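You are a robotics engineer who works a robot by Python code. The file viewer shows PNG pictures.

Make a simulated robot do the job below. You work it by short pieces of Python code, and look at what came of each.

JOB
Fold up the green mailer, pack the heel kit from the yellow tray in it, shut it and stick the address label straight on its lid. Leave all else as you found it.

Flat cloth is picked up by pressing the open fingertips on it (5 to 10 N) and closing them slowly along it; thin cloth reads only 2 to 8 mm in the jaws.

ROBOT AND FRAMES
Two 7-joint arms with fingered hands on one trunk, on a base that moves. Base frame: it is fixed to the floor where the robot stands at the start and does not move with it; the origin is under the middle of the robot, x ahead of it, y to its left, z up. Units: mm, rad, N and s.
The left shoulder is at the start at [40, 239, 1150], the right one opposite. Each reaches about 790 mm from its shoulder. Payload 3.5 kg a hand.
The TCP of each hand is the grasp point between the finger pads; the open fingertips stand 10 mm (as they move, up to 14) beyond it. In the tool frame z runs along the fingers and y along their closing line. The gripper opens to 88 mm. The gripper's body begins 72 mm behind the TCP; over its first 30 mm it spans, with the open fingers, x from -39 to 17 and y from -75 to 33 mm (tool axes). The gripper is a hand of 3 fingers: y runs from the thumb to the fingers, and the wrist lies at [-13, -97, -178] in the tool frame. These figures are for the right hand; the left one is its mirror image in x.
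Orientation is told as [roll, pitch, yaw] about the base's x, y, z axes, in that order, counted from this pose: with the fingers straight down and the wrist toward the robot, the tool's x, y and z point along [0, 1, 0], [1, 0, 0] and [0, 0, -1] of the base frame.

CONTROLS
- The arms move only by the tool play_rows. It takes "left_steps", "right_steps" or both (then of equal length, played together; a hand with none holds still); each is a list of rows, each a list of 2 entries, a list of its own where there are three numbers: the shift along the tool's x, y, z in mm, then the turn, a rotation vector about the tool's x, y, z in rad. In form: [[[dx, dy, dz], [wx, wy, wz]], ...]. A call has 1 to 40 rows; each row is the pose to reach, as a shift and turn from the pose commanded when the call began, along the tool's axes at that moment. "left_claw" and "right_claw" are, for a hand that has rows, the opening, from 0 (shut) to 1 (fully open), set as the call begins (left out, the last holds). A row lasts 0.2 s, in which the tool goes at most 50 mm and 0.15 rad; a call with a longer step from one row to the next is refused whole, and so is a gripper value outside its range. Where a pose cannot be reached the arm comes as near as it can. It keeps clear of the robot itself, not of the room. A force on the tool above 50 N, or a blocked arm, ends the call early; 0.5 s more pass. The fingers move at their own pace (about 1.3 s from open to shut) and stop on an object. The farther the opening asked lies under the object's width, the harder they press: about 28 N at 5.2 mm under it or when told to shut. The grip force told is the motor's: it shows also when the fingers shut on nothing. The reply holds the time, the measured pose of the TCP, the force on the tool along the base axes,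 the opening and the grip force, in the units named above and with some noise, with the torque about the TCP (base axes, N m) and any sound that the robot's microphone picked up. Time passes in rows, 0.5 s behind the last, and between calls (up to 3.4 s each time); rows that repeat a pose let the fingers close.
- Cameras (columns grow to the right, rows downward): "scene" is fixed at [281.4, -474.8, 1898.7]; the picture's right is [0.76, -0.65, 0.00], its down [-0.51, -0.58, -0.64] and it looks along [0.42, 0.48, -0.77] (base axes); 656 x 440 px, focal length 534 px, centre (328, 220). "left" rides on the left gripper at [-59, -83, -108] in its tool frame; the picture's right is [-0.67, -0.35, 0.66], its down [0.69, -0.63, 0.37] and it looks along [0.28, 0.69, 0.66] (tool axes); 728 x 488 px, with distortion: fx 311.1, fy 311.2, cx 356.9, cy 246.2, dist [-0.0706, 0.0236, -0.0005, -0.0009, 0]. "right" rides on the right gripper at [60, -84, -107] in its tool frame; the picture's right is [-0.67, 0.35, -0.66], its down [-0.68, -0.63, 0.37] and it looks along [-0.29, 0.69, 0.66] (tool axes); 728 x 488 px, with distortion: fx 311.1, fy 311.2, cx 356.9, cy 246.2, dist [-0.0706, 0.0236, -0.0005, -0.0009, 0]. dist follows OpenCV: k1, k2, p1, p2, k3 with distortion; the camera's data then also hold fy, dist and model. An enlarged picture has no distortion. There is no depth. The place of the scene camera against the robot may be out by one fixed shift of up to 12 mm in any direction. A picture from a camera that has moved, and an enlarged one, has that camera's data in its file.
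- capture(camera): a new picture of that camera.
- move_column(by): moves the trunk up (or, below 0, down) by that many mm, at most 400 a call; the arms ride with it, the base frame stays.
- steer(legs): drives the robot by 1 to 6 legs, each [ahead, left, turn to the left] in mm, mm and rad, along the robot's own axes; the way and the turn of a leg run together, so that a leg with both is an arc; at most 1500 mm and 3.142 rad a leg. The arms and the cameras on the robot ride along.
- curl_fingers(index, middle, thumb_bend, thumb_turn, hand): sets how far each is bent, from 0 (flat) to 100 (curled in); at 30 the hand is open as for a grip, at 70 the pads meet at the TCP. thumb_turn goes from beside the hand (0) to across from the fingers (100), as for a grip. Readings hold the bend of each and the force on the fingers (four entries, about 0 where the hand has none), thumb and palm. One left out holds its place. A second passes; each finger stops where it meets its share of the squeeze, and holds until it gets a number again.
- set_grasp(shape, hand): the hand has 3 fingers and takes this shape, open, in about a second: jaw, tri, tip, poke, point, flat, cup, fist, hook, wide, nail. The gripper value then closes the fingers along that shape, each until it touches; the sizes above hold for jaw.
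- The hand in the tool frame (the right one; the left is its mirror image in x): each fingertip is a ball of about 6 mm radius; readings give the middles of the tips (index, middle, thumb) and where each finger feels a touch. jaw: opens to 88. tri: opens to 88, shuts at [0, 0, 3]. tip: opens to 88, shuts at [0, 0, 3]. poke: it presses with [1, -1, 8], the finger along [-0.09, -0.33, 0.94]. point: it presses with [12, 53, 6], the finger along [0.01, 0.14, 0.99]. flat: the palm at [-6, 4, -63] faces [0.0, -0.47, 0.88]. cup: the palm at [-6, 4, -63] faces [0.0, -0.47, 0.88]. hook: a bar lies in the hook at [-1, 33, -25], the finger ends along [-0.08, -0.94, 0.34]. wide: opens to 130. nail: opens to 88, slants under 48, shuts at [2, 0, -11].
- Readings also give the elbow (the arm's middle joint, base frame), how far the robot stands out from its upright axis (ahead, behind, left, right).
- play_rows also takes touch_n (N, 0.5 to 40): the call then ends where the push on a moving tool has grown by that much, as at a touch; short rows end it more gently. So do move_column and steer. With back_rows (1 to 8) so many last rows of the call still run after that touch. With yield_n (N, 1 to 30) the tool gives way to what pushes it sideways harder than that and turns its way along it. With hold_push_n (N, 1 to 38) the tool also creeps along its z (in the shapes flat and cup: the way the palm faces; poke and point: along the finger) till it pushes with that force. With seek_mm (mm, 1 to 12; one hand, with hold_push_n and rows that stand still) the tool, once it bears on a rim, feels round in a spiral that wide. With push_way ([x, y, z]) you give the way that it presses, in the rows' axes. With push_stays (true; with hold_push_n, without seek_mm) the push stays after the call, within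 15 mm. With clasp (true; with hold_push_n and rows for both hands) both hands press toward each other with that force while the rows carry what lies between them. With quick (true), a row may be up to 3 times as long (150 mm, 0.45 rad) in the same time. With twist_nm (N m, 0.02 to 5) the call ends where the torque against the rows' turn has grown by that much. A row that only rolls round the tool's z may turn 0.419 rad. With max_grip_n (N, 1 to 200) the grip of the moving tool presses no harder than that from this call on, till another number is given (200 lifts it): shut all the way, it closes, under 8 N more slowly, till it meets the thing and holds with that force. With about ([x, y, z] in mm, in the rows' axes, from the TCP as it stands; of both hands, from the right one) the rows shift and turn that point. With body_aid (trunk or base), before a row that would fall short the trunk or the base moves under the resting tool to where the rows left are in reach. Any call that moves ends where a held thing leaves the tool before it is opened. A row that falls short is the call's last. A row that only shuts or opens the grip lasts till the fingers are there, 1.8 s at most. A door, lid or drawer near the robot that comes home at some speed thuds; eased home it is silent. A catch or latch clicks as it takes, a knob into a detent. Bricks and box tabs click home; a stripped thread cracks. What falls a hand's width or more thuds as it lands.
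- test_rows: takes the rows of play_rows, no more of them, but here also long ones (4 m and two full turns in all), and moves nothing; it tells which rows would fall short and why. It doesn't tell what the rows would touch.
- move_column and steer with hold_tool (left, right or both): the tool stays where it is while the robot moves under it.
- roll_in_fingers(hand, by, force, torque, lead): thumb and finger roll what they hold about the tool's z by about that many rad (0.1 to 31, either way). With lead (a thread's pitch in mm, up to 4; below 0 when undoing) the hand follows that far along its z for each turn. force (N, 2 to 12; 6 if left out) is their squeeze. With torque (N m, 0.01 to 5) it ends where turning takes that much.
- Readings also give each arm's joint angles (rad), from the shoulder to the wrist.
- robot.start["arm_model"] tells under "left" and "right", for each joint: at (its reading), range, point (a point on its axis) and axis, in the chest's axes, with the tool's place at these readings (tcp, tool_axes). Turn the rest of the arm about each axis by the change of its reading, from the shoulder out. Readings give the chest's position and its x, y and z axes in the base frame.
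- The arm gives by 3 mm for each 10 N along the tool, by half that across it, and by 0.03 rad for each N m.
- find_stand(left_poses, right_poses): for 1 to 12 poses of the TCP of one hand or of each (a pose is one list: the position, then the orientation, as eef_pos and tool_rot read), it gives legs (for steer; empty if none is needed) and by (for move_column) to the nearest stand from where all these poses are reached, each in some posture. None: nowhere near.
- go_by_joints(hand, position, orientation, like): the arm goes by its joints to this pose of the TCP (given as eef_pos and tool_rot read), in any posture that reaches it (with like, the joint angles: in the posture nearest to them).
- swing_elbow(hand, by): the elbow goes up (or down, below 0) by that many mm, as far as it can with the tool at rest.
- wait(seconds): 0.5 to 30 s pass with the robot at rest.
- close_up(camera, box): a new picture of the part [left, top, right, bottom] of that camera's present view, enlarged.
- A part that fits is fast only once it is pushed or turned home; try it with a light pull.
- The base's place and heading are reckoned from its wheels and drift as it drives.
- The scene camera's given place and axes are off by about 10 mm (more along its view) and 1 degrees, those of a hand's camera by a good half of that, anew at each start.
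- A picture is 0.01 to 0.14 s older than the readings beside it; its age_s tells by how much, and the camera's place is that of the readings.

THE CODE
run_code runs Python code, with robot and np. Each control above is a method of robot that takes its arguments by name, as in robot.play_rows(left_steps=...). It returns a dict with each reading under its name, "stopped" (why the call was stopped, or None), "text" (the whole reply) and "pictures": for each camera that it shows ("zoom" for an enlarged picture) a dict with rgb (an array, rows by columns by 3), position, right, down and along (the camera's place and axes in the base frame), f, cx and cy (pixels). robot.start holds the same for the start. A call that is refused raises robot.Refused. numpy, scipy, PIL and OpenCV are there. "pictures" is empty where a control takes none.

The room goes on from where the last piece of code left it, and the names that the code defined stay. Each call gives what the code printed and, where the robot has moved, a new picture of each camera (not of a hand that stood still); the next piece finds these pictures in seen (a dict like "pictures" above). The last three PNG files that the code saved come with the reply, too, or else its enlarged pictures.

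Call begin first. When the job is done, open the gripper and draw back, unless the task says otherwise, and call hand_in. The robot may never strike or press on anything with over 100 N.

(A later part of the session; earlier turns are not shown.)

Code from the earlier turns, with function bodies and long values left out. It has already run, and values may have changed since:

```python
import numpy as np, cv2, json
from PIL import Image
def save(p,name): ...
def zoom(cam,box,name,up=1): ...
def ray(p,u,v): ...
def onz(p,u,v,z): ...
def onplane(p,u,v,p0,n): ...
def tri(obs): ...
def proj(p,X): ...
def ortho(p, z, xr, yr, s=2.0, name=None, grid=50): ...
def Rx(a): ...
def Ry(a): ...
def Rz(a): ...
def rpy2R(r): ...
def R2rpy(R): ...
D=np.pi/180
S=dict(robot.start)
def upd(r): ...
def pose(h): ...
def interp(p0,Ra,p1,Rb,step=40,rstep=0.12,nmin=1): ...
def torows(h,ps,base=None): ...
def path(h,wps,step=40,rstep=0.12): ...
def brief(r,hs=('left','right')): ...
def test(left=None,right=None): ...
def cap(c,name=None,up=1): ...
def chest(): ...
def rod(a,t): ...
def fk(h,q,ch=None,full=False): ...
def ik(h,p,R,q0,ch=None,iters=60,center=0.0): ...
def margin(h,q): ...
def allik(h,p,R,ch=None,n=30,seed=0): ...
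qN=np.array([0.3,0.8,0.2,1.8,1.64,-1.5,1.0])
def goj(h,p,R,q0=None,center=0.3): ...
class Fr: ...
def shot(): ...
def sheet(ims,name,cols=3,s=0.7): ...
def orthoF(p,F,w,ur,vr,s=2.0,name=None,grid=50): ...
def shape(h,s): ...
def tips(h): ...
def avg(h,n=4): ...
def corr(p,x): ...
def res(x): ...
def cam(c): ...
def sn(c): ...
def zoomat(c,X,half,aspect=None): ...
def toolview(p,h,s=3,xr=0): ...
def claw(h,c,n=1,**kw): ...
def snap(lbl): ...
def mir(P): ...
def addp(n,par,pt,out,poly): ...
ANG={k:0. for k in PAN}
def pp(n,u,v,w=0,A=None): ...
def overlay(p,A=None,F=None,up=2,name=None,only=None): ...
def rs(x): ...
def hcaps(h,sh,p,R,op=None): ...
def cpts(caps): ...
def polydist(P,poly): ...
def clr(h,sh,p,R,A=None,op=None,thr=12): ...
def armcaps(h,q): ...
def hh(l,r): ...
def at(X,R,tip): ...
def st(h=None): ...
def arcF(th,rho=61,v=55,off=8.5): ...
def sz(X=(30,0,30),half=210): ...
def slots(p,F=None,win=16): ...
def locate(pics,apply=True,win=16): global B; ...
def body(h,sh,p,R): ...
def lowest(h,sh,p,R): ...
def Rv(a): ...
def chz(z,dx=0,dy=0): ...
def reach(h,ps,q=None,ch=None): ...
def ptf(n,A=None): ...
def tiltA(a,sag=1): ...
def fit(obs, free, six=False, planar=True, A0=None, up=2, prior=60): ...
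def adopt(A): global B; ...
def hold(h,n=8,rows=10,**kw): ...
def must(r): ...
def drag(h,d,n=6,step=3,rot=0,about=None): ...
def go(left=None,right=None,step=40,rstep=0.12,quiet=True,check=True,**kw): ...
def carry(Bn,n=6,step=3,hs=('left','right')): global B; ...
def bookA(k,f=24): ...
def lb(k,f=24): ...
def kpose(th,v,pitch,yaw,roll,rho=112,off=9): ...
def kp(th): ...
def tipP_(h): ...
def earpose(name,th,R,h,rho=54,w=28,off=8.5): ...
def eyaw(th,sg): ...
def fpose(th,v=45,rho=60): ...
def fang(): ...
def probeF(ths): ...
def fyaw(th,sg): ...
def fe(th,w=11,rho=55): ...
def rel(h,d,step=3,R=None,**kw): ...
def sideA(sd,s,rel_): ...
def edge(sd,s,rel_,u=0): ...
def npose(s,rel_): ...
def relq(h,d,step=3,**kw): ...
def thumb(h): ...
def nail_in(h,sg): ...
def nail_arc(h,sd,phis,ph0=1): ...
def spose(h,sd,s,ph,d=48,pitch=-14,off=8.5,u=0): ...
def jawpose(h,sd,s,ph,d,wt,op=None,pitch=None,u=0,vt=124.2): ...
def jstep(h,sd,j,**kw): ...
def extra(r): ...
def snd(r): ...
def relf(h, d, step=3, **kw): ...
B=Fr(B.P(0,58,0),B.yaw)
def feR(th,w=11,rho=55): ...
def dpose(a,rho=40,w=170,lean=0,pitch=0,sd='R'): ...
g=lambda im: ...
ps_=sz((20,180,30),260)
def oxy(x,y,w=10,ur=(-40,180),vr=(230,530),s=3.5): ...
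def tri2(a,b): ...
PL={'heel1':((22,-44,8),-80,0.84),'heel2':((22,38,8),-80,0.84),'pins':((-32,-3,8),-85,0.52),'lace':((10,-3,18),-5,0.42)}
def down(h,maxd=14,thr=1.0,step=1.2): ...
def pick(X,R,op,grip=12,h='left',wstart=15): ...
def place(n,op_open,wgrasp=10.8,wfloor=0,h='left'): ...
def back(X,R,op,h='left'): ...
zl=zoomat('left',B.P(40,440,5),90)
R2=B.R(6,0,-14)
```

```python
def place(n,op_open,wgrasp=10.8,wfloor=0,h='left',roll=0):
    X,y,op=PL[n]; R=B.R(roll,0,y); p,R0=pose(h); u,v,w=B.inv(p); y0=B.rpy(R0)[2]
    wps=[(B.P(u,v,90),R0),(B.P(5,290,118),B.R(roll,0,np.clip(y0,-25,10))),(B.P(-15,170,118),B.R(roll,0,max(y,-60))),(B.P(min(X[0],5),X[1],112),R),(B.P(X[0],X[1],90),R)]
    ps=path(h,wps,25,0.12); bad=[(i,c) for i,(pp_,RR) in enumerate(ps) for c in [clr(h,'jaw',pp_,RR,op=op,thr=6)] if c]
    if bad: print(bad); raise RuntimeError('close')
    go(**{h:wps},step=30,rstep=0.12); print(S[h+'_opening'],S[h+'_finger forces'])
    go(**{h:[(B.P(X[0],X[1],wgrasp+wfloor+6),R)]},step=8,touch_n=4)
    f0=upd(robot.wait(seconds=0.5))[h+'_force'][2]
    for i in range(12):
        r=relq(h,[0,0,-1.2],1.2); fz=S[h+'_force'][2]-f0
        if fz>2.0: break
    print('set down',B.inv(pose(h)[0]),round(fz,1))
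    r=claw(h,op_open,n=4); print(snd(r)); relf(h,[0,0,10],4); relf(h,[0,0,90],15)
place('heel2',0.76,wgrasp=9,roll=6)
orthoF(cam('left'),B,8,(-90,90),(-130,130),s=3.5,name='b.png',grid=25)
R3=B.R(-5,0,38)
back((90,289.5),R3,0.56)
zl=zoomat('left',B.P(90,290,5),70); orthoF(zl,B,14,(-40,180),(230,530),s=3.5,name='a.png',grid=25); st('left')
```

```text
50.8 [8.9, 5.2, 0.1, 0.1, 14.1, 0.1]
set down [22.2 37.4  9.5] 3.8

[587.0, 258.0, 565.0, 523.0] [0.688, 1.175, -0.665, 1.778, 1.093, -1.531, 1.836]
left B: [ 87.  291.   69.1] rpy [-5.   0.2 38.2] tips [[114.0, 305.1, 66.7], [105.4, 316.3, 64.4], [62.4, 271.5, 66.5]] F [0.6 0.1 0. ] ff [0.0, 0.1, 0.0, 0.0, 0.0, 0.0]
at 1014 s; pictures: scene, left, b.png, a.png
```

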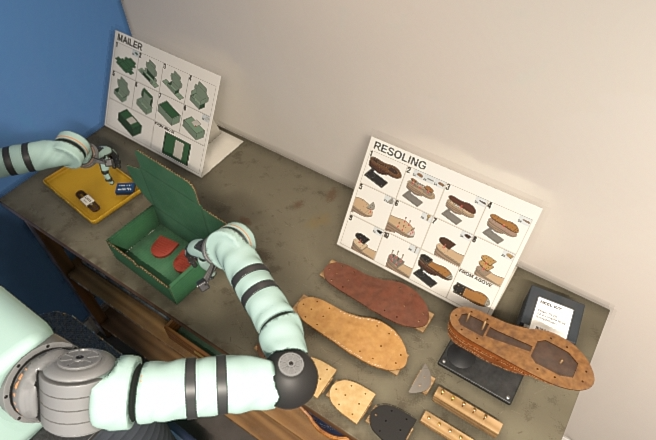

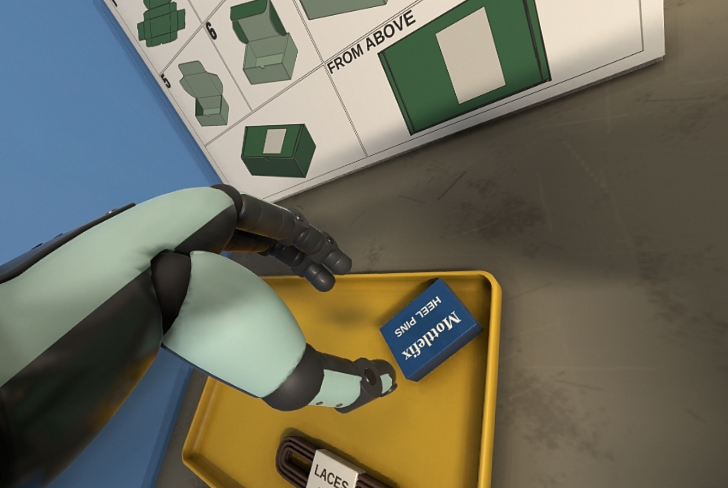

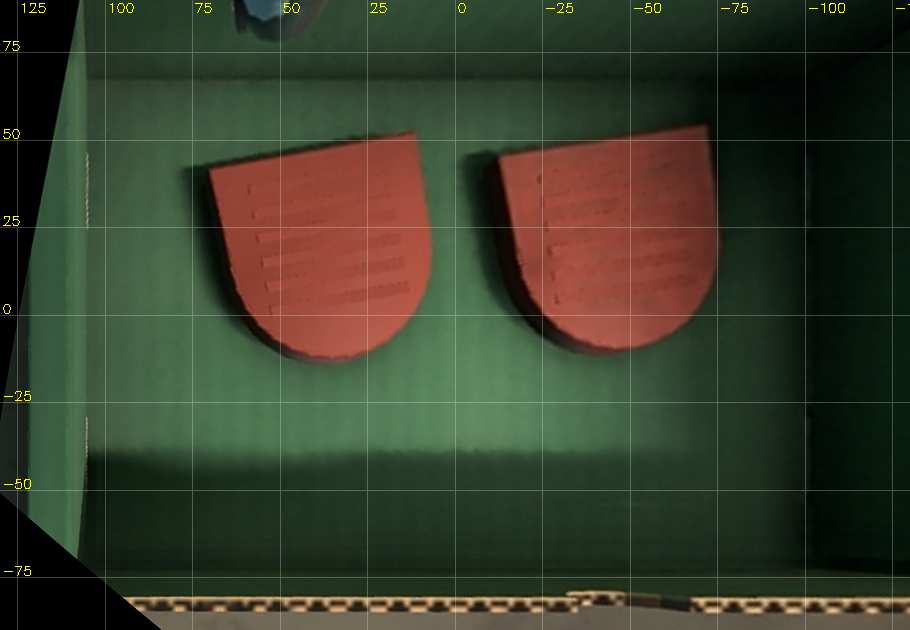

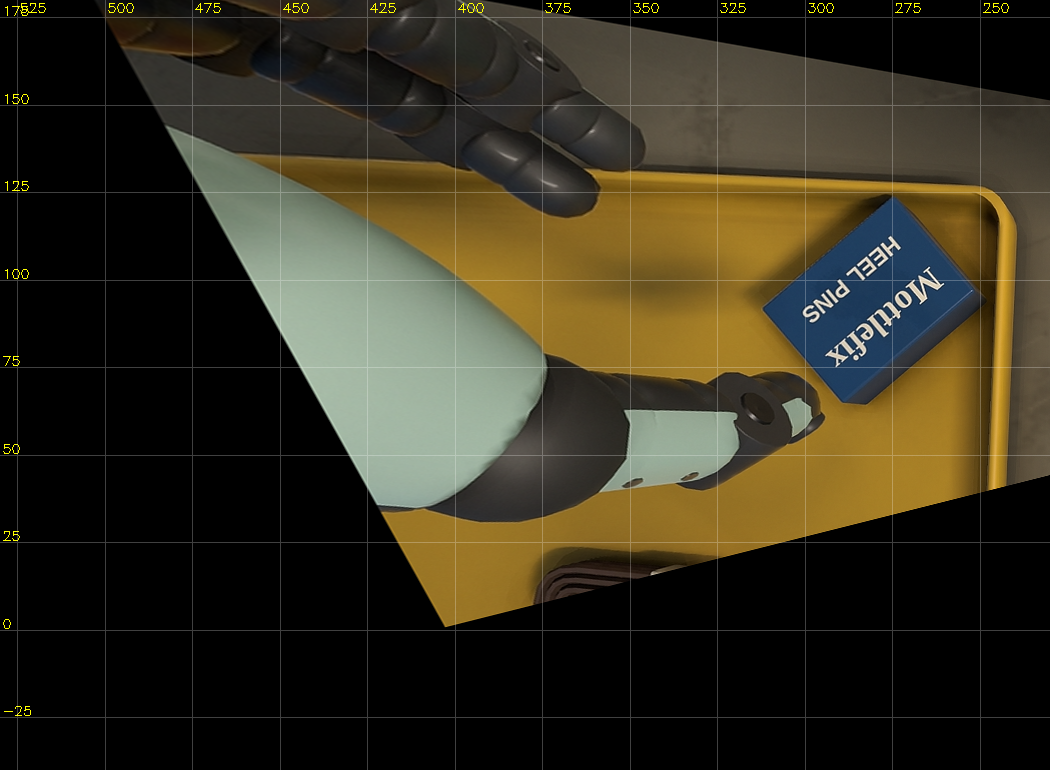

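```python
R3=B.R(-4,0,41)
print(clr('left','jaw',B.P(90.6,286.7,8),R3,op=.52,thr=40))
pick((90.6,286.7),R3,0.52,grip=10,wstart=16)
```

```text
{'dL': ('cam', 8.1)}
down [8.8 7.  8.4] [0.0, 3.3, 0.1, 0.0, 0.0, 0.0]
open 30.9 [6.3, 3.7, 0.1, 0.0, 10.0, 0.1]
left B: [ 91.9 286.4  11.6] rpy [-3.9  0.2 40.9] tips [[110.6, 295.8, 9.2], [101.7, 307.3, 8.0], [74.9, 271.6, 9.6]] F [-0.6 -0.1  0.4] ff [6.3, 3.7, 0.1, 0.0, 10.0, 0.1]
lifted 30.9 [6.3, 3.7, 0.0, 0.0, 9.9, 0.1] [0.4, -0.1, 0.1]
at 1023 s; pictures: scene, left
```

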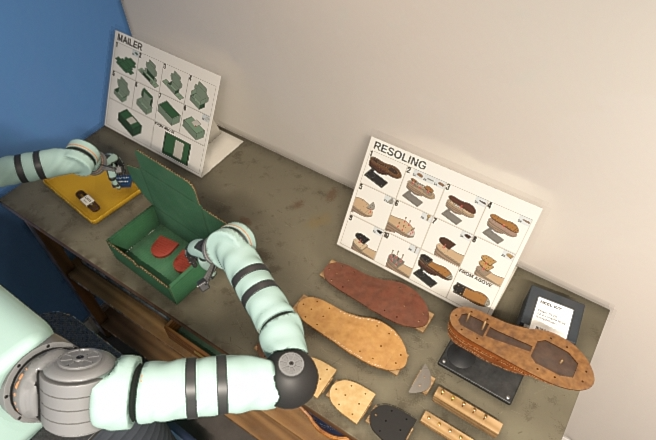

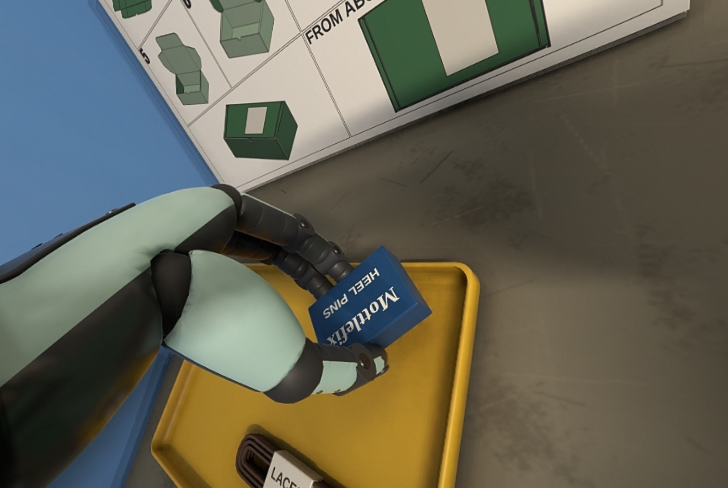

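```python
relq('left',[-10,30,0],10)
PL['pins']=((-25,-4,8),-88,0.48)
place('pins',0.47,wgrasp=10,roll=-4)
orthoF(cam('left'),B,8,(-90,90),(-130,130),s=3.5,name='b.png',grid=25)
R4=B.R(0,0,-3)
back((1.5,330),R4,0.5)
zl=zoomat('left',B.P(5,330,5),80); orthoF(zl,B,12,(-40,180),(230,530),s=3.5,name='a.png',grid=25); st('left')
```

```text
30.3 [6.4, 3.5, 0.0, 0.0, 9.9, 0.0]
set down [-26.5  -4.    8.4] 3.5

[518.0, 258.0, 600.0, 523.0] [0.288, 1.545, -0.49, 1.913, 1.285, -0.78, 0.77]
left B: [  5.  329.6  68.7] rpy [-0.1 -0.3 -3.3] tips [[31.5, 322.7, 65.6], [34.2, 336.7, 65.8], [-22.2, 331.0, 66.7]] F [ 0.2  0.4 -0.6] ff [0.0, 0.0, 0.1, 0.0, 0.1, 0.1]
at 1047 s; pictures: scene, left, b.png, a.png
```

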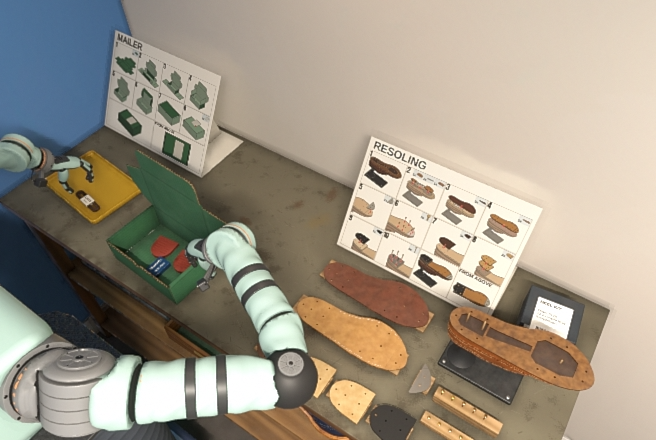

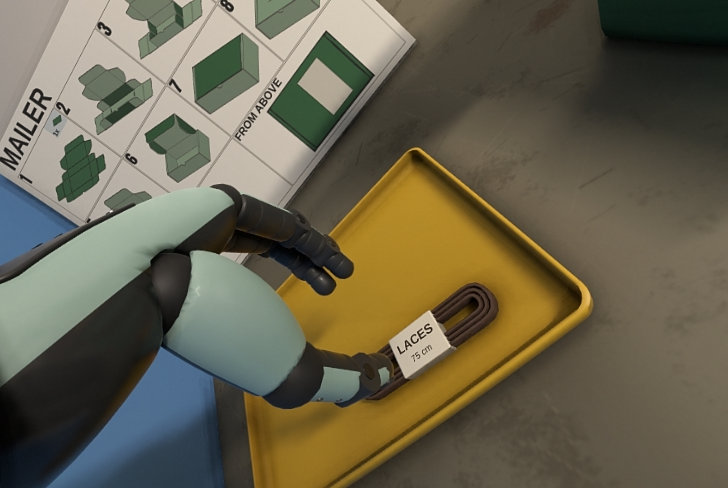

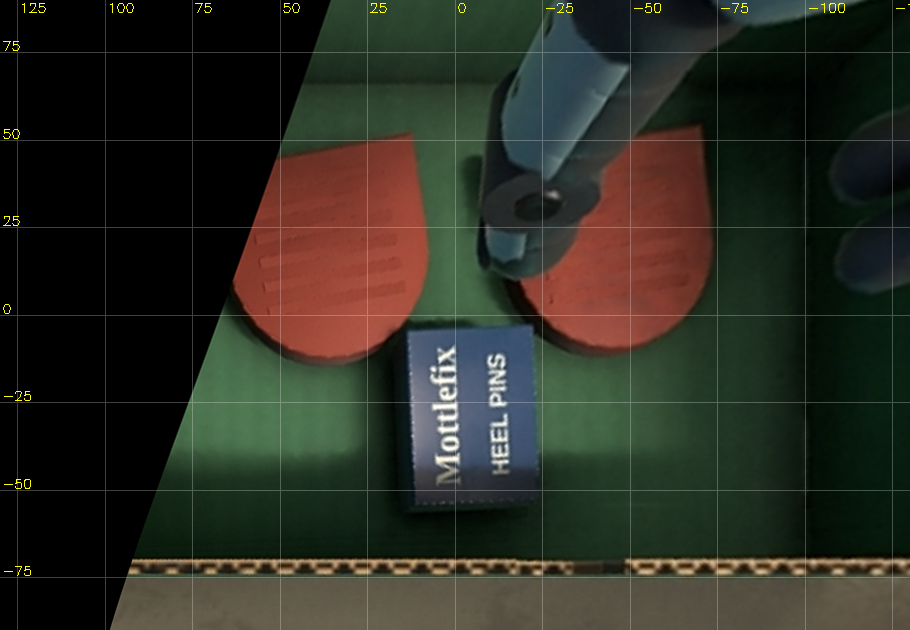

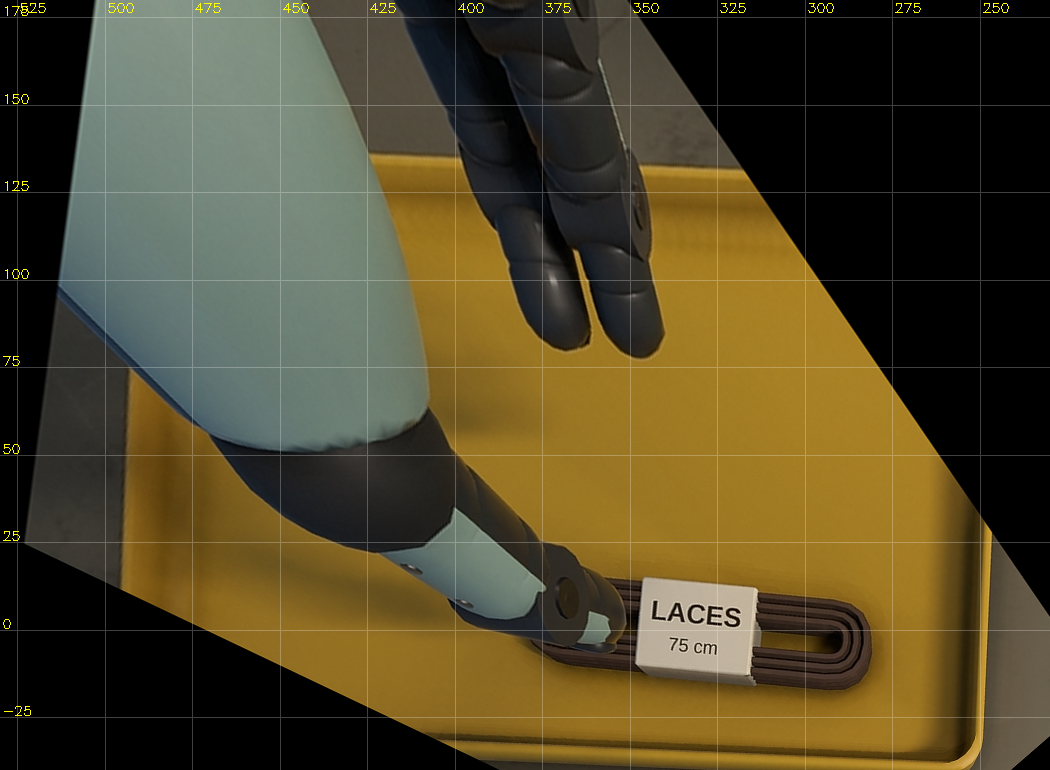

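```python
R4=B.R(0,0,-5)
pick((2,330.5),R4,0.42,grip=9,wstart=16)
PL['lace']=((24,-2,18),-5,0.4)
print(clr('left','jaw',B.P(24,-2,18),B.R(0,0,-5),op=.4,thr=20),clr('left','jaw',B.P(24,-2,100),B.R(0,0,-5),op=.4,thr=20))
```

```text
down [5.6 5.6 7.1] [1.1, 0.0, 0.0, 0.0, 0.0, 0.0]
open 20.2 [5.7, 2.6, 0.0, 0.1, 8.2, 0.0]
left B: [  2.3 329.7   9.4] rpy [ 0.2  0.3 -4.9] tips [[17.0, 324.2, 6.2], [18.8, 337.5, 6.2], [-14.5, 331.3, 8.1]] F [0.4 0.4 0.3] ff [5.7, 2.6, 0.0, 0.1, 8.2, 0.0]
lifted 20.2 [5.8, 2.4, 0.0, 0.0, 8.2, 0.1] [-0.3, 0.4, -0.6]
{'base': ('m2', 9.0), 'K': ('m0', 8.4), 'lid': ('m0', 12.0)} {'lid': ('m0', 8.6)}
at 1056 s; pictures: scene, left
```

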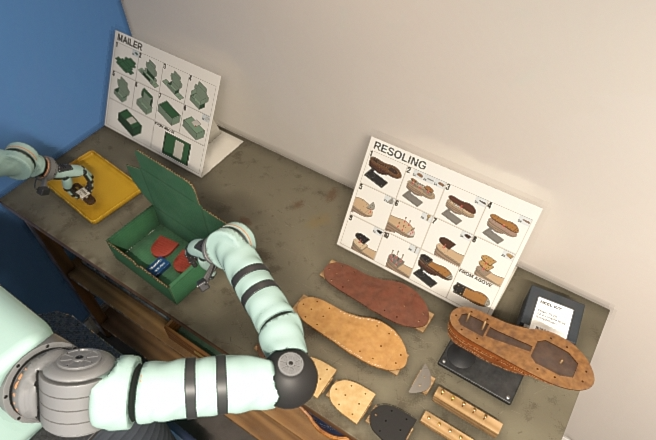

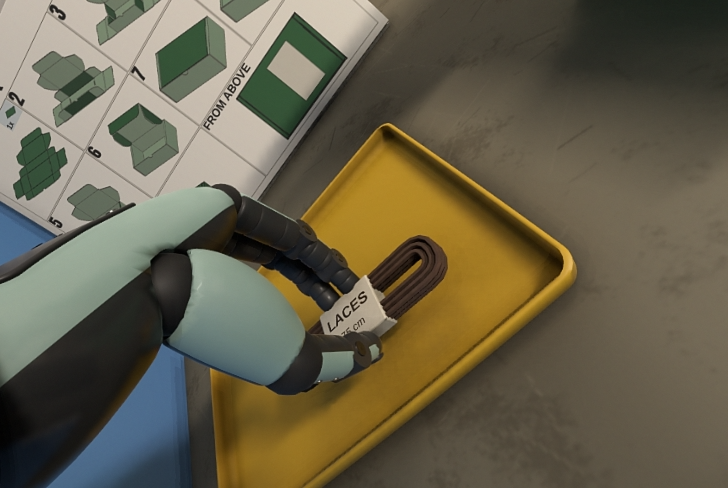

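```python
PL['lace']=((22,-2,18),-5,0.38)
place('lace',0.4,wgrasp=9,wfloor=10)
print(S['left_joint angles'])
overlay(cam('left'),name='a.png',only=['base']); Image.fromarray(sz((20,120,30),260)['rgb']).save('b.png'); Image.fromarray(zoomat('right',B.P(0,0,20),110)['rgb']).save('c.png')
```

```text
20.2 [5.6, 2.4, 0.1, 0.1, 8.1, 0.0]
set down [22.3 -1.9 18.1] 2.1

[0.983, 0.744, -0.895, 2.135, 1.223, -1.965, 1.817]
at 1073 s; pictures: scene, left, a.png, b.png, c.png
```

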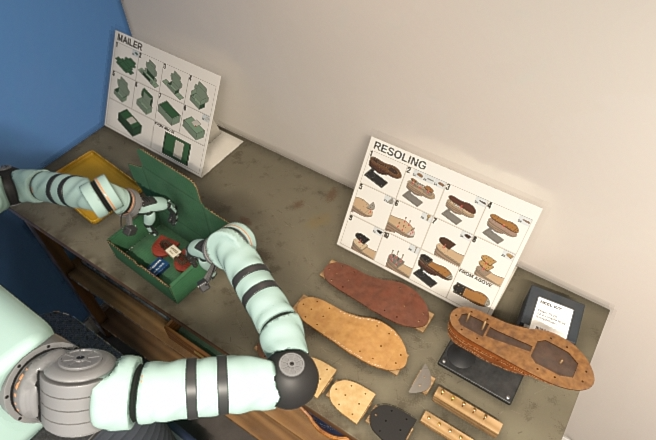

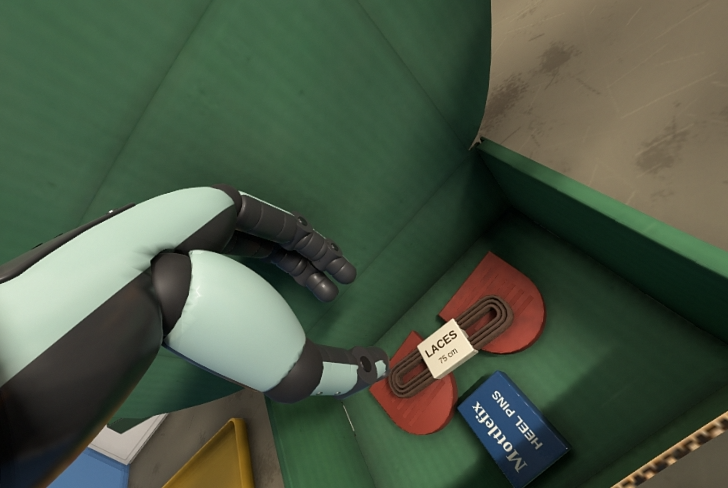

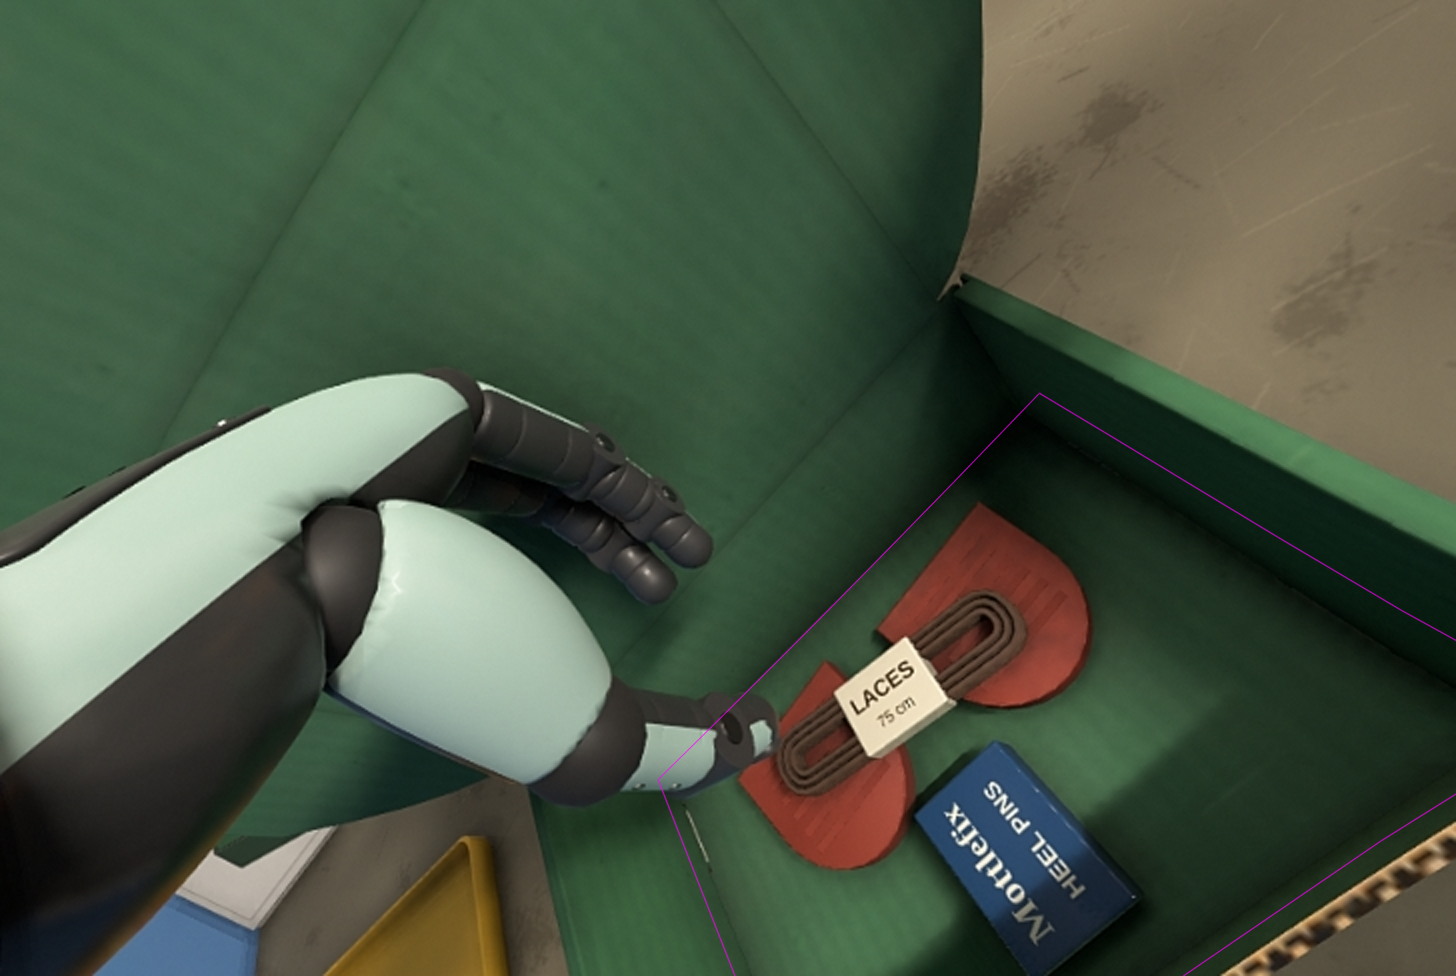

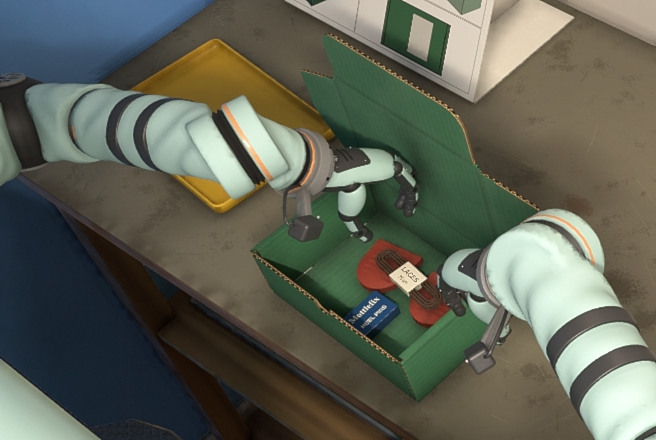

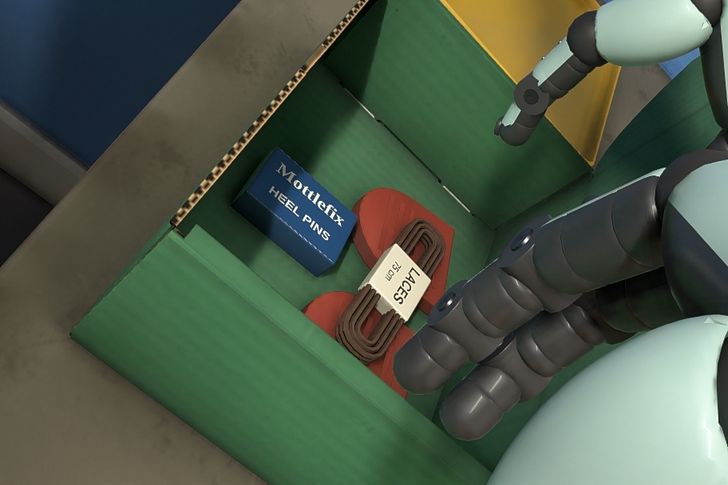

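```python
def unit(a): a=np.array(a,float); return a/np.linalg.norm(a)
def onpanel(n,X,z,y,A):
    Rr,t=ptf(n,A); z=unit(z); y=unit(np.array(y,float)-z*(z@np.array(y,float))); Rl=np.c_[np.cross(y,z),y,z]
    return B.P(Rr@np.array(X,float)+t),B.Q@Rr@Rl
def tkpose(th,ta,beta=30,d=36,v=-76,extra=0):
    A={**ANG,'lid':th,'tuck':ta}; b=beta*D; e=extra*D
    z=np.array([-np.sin(b),np.cos(b),0]); y=np.array([0,0,-1.])
    Q=rod(np.array([0,-1.,0]),e)
    return onpanel('tuck',(290.5+d,v,0),Q@z,Q@y,A)
LP=(B.P(-38,48,9),B.R(0,0,-88))
print('pin',clr('left','jaw',*LP,op=0.25,thr=15),body('left','jaw',*LP),ik('left',*LP,qN,center=.3))
Lc=hcaps('left','jaw',*LP,op=0.25)
for beta in (15,35,50):
    q=np.array(S['right_joint angles'])
    for th,ta,ex in((1,0,0),(3,35,8),(5,75,12)):
        p,R=tkpose(th,ta,beta,extra=ex); q,ep,er=ik('right',p,R,q,center=.2)
        print(beta,ta,B.inv(p),clr('right','jaw',p,R,A={**ANG,'lid':th,'tuck':ta},op=0.05,thr=14),hh(Lc,hcaps('right','jaw',p,R,0.05)),round(ep,1),round(er,3),q.round(2))
```

```text
pin {'base': ('m2', 0.0)} ('cam', 192) (array([ 0.6,  0.8, -0.6,  1.8,  1.8, -1.5, -0.4]), np.float64(1.1368683772161603e-13), 1.915840620005594e-16)
15 0 [ 75.3 -76.  252.5] {'tuck': ('i2', -1.3)} ('wrist', 't2', 188.7) 0.0 0.0 [ 1.8  1.  -1.9  2.   2.4  0.7  0.5]
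15 35 [ 48.6 -76.  245.2] {'tuck': ('i2', -1.9)} ('wrist', 't2', 175.3) 0.0 0.0 [ 1.2  0.9 -1.4  2.   1.7  0.8 -0.1]
15 75 [ 29.9 -76.  223. ] {'tuck': ('i2', -2.3)} ('palm', 't2', 160.7) 0.0 0.0 [ 0.9  0.8 -1.2  1.6  0.6  1.1 -0.1]
35 0 [ 75.3 -76.  252.5] {'tuck': ('i2', -1.3)} ('wrist', 't2', 188.7) 0.0 0.0 [ 1.   0.7 -0.6  2.   1.1 -1.2  2. ]
35 35 [ 48.6 -76.  245.2] {'tuck': ('i2', -1.7)} ('wrist', 't2', 175.6) 0.0 0.0 [ 0.5  0.5 -0.6  2.1  0.1 -0.6  1.4]
35 75 [ 29.9 -76.  223. ] {'tuck': ('i2', -2.0)} ('palm', 'cam', 139.7) 0.0 0.0 [ 0.3  0.2 -0.4  1.8 -0.5  0.6  0.7]
50 0 [ 75.3 -76.  252.5] {'tuck': ('i2', -1.3)} ('wrist', 't2', 188.9) 0.0 0.0 [ 1.2  0.8 -0.8  2.   1.2 -1.4  2.1]
50 35 [ 48.6 -76.  245.2] {'tuck': ('i2', -1.5)} ('wrist', 't2', 176.1) 0.0 0.0 [ 0.7  0.5 -0.7  2.2  0.1 -1.1  1.6]
50 75 [ 29.9 -76.  223. ] {'tuck': ('i2', -1.7)} ('palm', 'cam', 115.5) 0.0 0.0 [ 0.6  0.6 -1.1  1.9 -1.6 -0.9  2.6]
at 1073 s; pictures: none, as the robot has not moved
```

```python
def track(h,ps,q0,center=0.05):
    q=np.array(q0,float); out=[]; E=0
    for p,R in ps:
        q,ep,er=ik(h,p,R,q,center=center,iters=25); out.append(q); E=max(E,ep)
    out=np.array(out); return out,E
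for beta in (20,45,60,70):
    p,R=tkpose(1,0,beta)
    wps=[(B.P(10,-230,250),B.R(20,0,45)),(p-R[:,2]*60,R),(p,R),tkpose(3,35,beta,extra=8),tkpose(5,75,beta,extra=12)]
    ps=path('right',wps,45,0.14); print(beta,len(ps)); test(right=ps[:40])
    Q_,E=track('right',ps,S['right_joint angles']); print(round(E,1),np.abs(np.diff(Q_,axis=0)).max().round(2),Q_[-14].round(2),Q_[-7].round(2),Q_[-1].round(2))
```

```text
20 29
every row is in reach
right fingertips at the last pose, as now bent (base frame): [[516.0, 326.0, 1051.0], [531.0, 325.0, 1051.0], [522.0, 324.0, 1003.0]]
0.0 0.25 [ 0.9  0.9 -0.7  2.   0.9 -0.8  2. ] [ 0.5  0.5 -0.6  2.   0.2 -0.2  1.4] [ 0.5  0.4 -0.5  1.7 -0.4  0.8  0.7]
45 27
every row is in reach
right fingertips at the last pose, as now bent (base frame): [[518.0, 327.0, 1051.0], [532.0, 320.0, 1051.0], [523.0, 324.0, 1003.0]]
0.0 0.53 [ 1.4  1.  -1.   2.   1.2 -1.1  2.1] [ 0.8  0.7 -0.8  2.2 -0.  -1.   1.9] [ 0.6  0.6 -0.9  1.9 -1.8 -0.8  2.7]
60 26
every row is in reach
right fingertips at the last pose, as now bent (base frame): [[520.0, 328.0, 1051.0], [531.0, 317.0, 1051.0], [523.0, 324.0, 1003.0]]
0.0 0.25 [ 1.6  0.9 -1.2  2.   1.4 -1.3  2.1] [ 1.   0.7 -1.1  2.2  0.2 -1.5  2.1] [ 0.7  0.6 -1.2  1.9 -1.3 -1.2  2.4]
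70 26
every row is in reach
right fingertips at the last pose, as now bent (base frame): [[521.0, 328.0, 1051.0], [530.0, 316.0, 1051.0], [524.0, 323.0, 1003.0]]
0.0 0.27 [ 1.8  0.8 -1.3  1.9  1.6 -1.5  2.1] [ 1.2  0.6 -1.2  2.2  0.4 -1.9  2.3] [ 0.8  0.5 -1.3  1.9 -1.  -1.6  2.3]
at 1073 s; pictures: scene
```

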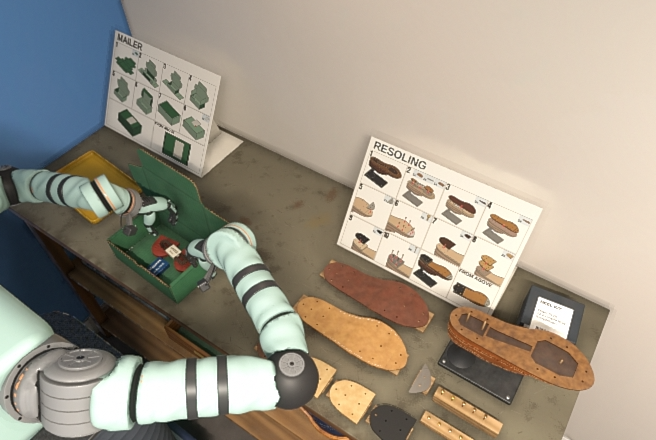

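```python
go(left=[(B.P(-15,25,118),B.R(0,0,-30)),(B.P(-38,48,105),B.R(0,0,-88))],step=20,left_claw=0.25,max_grip_n=28)
go(left=[(B.P(-38,48,18),B.R(0,-0.5,-88))],step=10,touch_n=4)
hold('left',17,rows=10)
p,R=tkpose(1,0,20)
go(right=[(B.P(10,-235,250),B.R(20,0,45)),(p-R[:,2]*70,R)],step=30,right_claw=0.4)
pr=cam('right'); overlay(pr,name='a.png'); overlay(cam('left'),name='b.png'); print(S['right_joint angles'])
```

```text
left B: [-37.6  47.9   8.4] rpy [ -0.2  -0.2 -87.7] tips [[-41.4, 31.2, 4.8], [-28.1, 31.6, 5.4], [-38.4, 65.9, 6.1]] F [-2.   2.7 18.9] ff [4.0, 1.1, 0.0, 0.0, 13.8, 0.0]
[0.977, 1.086, -0.806, 2.082, 0.967, -0.567, 2.066]
at 1087 s; pictures: scene, right, left, a.png, b.png
```

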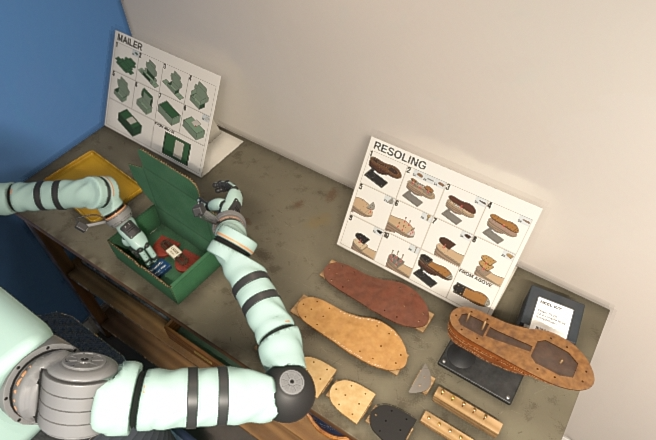

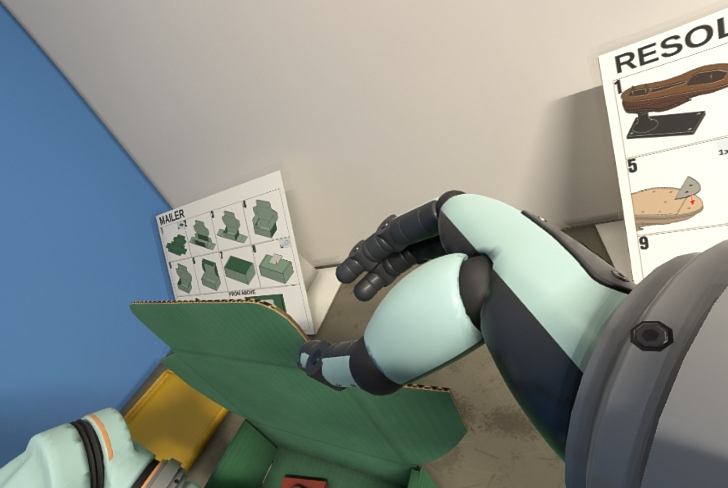

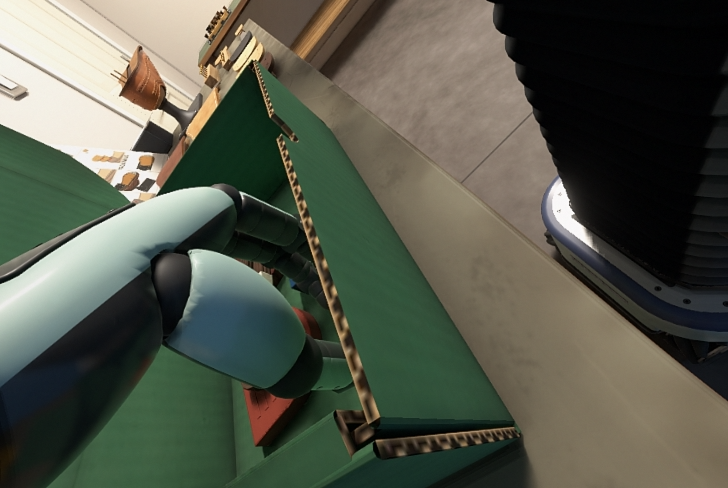

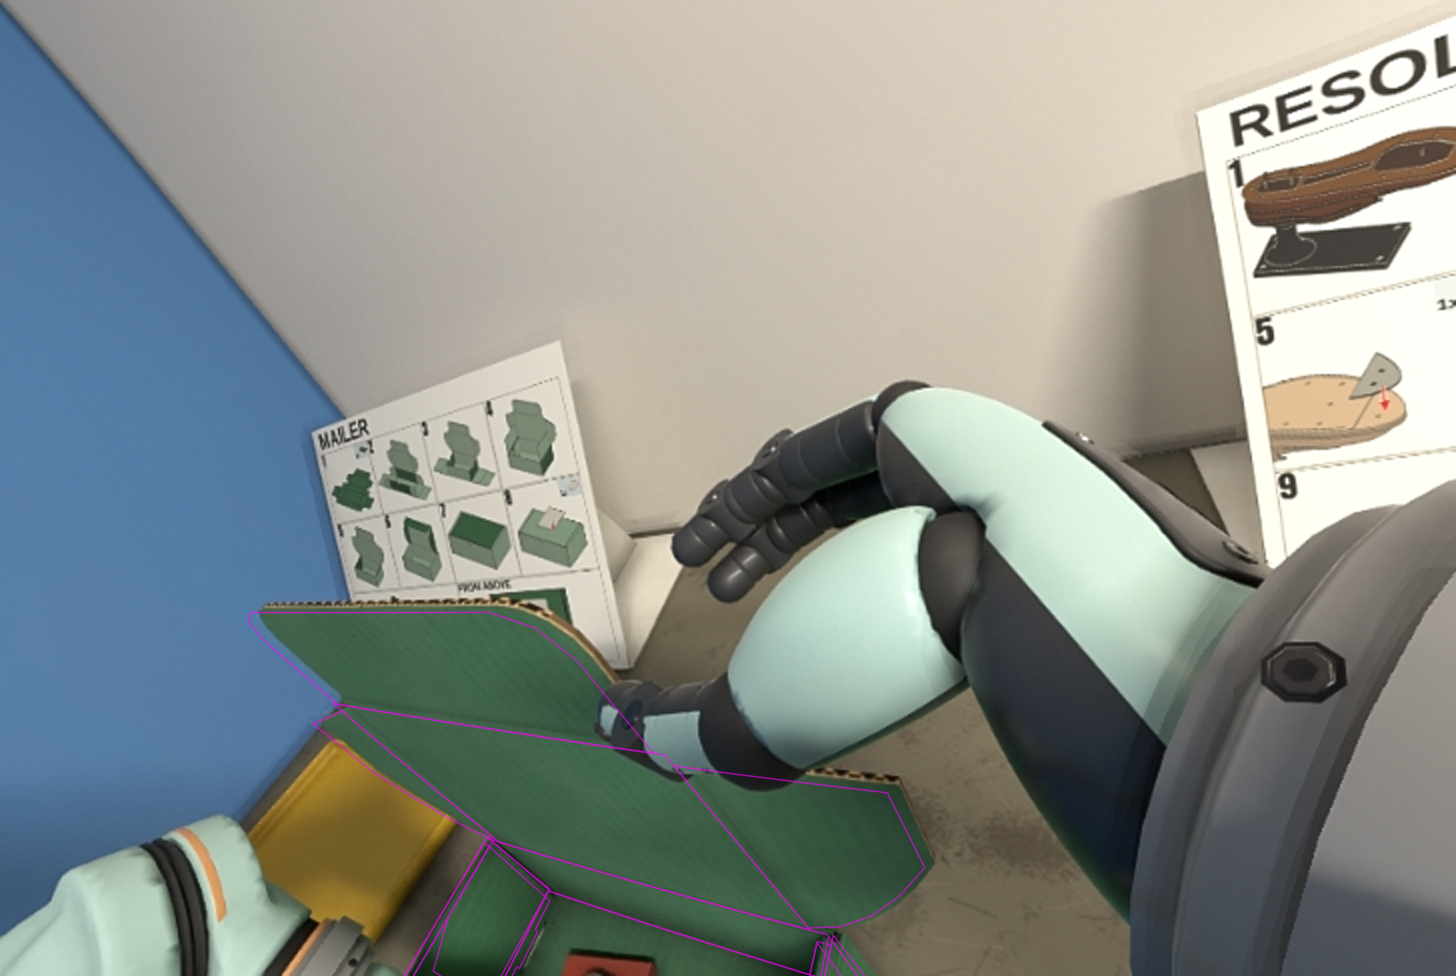

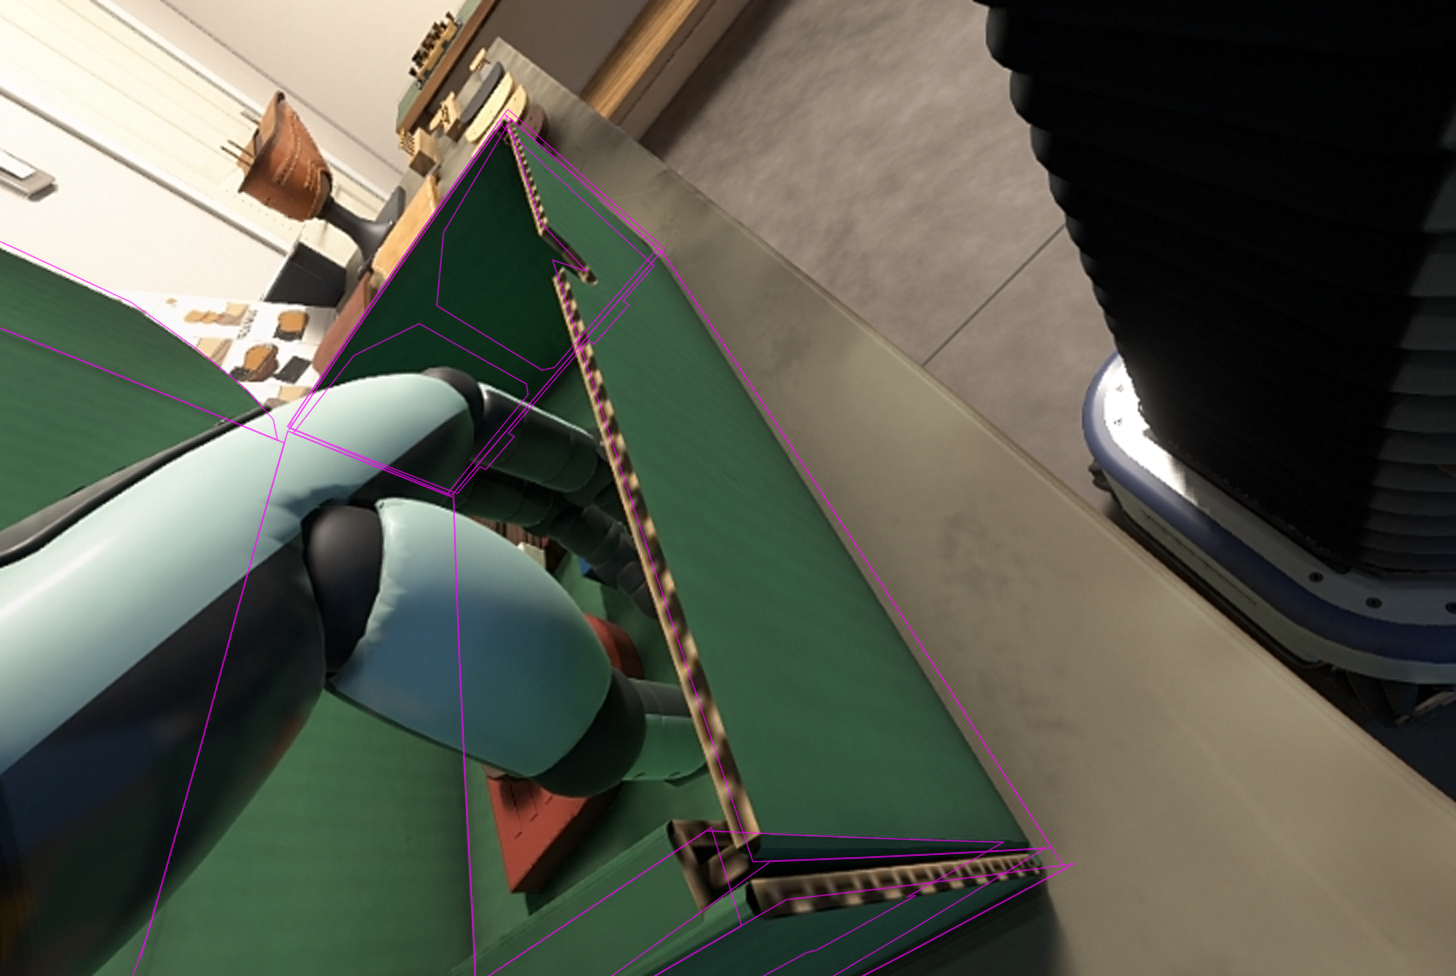

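```python
ANG['lid']=0
go(right=[tkpose(0,0,20)],step=10,touch_n=3)
r=claw('right',0,n=5,max_grip_n=28); st('right')
for th,ta,ex in((1,15,4),(2,30,8),(3,45,11),(4,60,12)):
    go(right=[tkpose(th,ta,20,extra=ex)],step=4,rstep=0.07,touch_n=6); print(ta,np.array(S['right_force'])@B.Q,S['right_finger forces'],S['right_opening'],S['right_joint angles'])
pr=cam('right'); overlay(pr,A={**ANG,'lid':4,'tuck':60},name='a.png'); ps_=sz((40,0,180),150); overlay(ps_,A={**ANG,'lid':4,'tuck':60},name='b.png')
```

```text
right B: [ 78.5 -75.2 252.2] rpy [69.8  1.  -0. ] tips [[79.8, -70.8, 256.0], [80.1, -75.9, 242.2], [70.3, -74.5, 251.5]] F [-0.3  0.8  0.5] ff [17.3, 8.6, 0.1, 0.0, 25.9, 0.0]
15 [-0.1  1.   3.6] [19.5, 6.6, 0.0, 0.0, 26.0, 0.0] 0.0 [0.803, 0.747, -0.745, 2.059, 0.394, -0.585, 2.023]
>> stopped in row 5 (right hand): the force on the tool changed by as much as was asked; the commanded pose now lies on the row's line, as far along as the tool got
left B: [-37.4  46.9   7.8] rpy [  0.2  -0.4 -87.9] tips [[-42.9, 29.2, 5.0], [-27.7, 29.5, 4.8], [-38.2, 63.4, 5.0]] F [ 1.4 -3.  16.7] ff [2.8, 2.0, 0.0, 0.1, 12.4, 0.0]
right B: [ 58.5 -76.5 251.5] rpy [ 70.1 -30.3   0.1] tips [[58.9, -71.0, 256.1], [62.3, -77.2, 245.2], [51.8, -73.4, 250.6]] F [-0.7  3.   1.8] ff [20.0, 6.9, 0.1, 0.0, 26.6, 0.0]
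Traceback (most recent call last):
  File "code147", line 6, in <module>
    go(right=[tkpose(th,ta,20,extra=ex)],step=4,rstep=0.07,touch_n=6); print(ta,np.array(S['right_force'])@B.Q,S['right_finger forces'],S['right_opening'],S['right_joint angles'])
    ~~^^^^^^^^^^^^^^^^^^^^^^^^^^^^^^^^^^^^^^^^^^^^^^^^^^^^^^^^^^^^^^^
  File "code44", line 12, in go
    return must(_go(left,right,step,rstep,quiet,**kw))
  File "code40", line 19, in must
    if r.get('bad'): st(); raise RuntimeError('move ended early')
                           ^^^^^^^^^^^^^^^^^^^^^^^^^^^^^^^^^^^^^^
RuntimeError: move ended early
at 1097 s; pictures: scene, right
```

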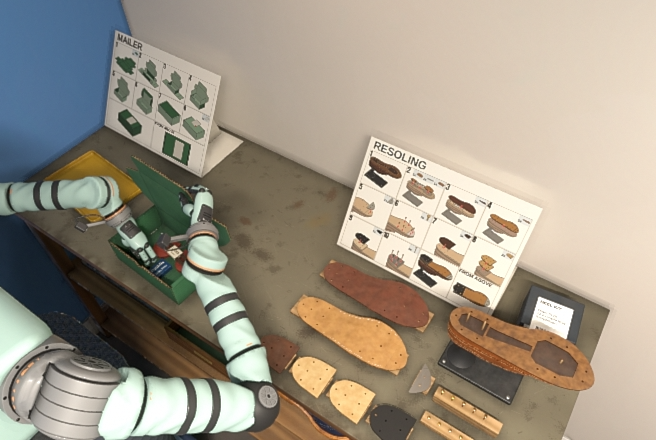

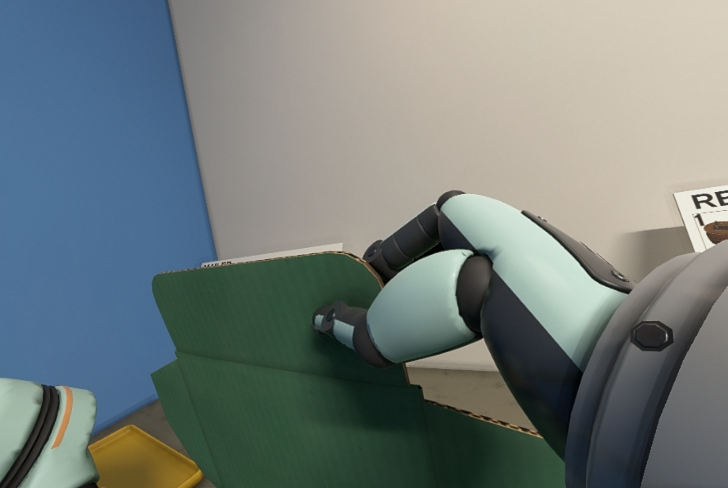

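```python
pr=cam('right'); overlay(pr,A={**ANG,'lid':2,'tuck':20},name='a.png'); ps_=sz((40,0,180),150); overlay(ps_,A={**ANG,'lid':2,'tuck':20},name='b.png')
```

```text
at 1097 s; pictures: a.png, b.png
```

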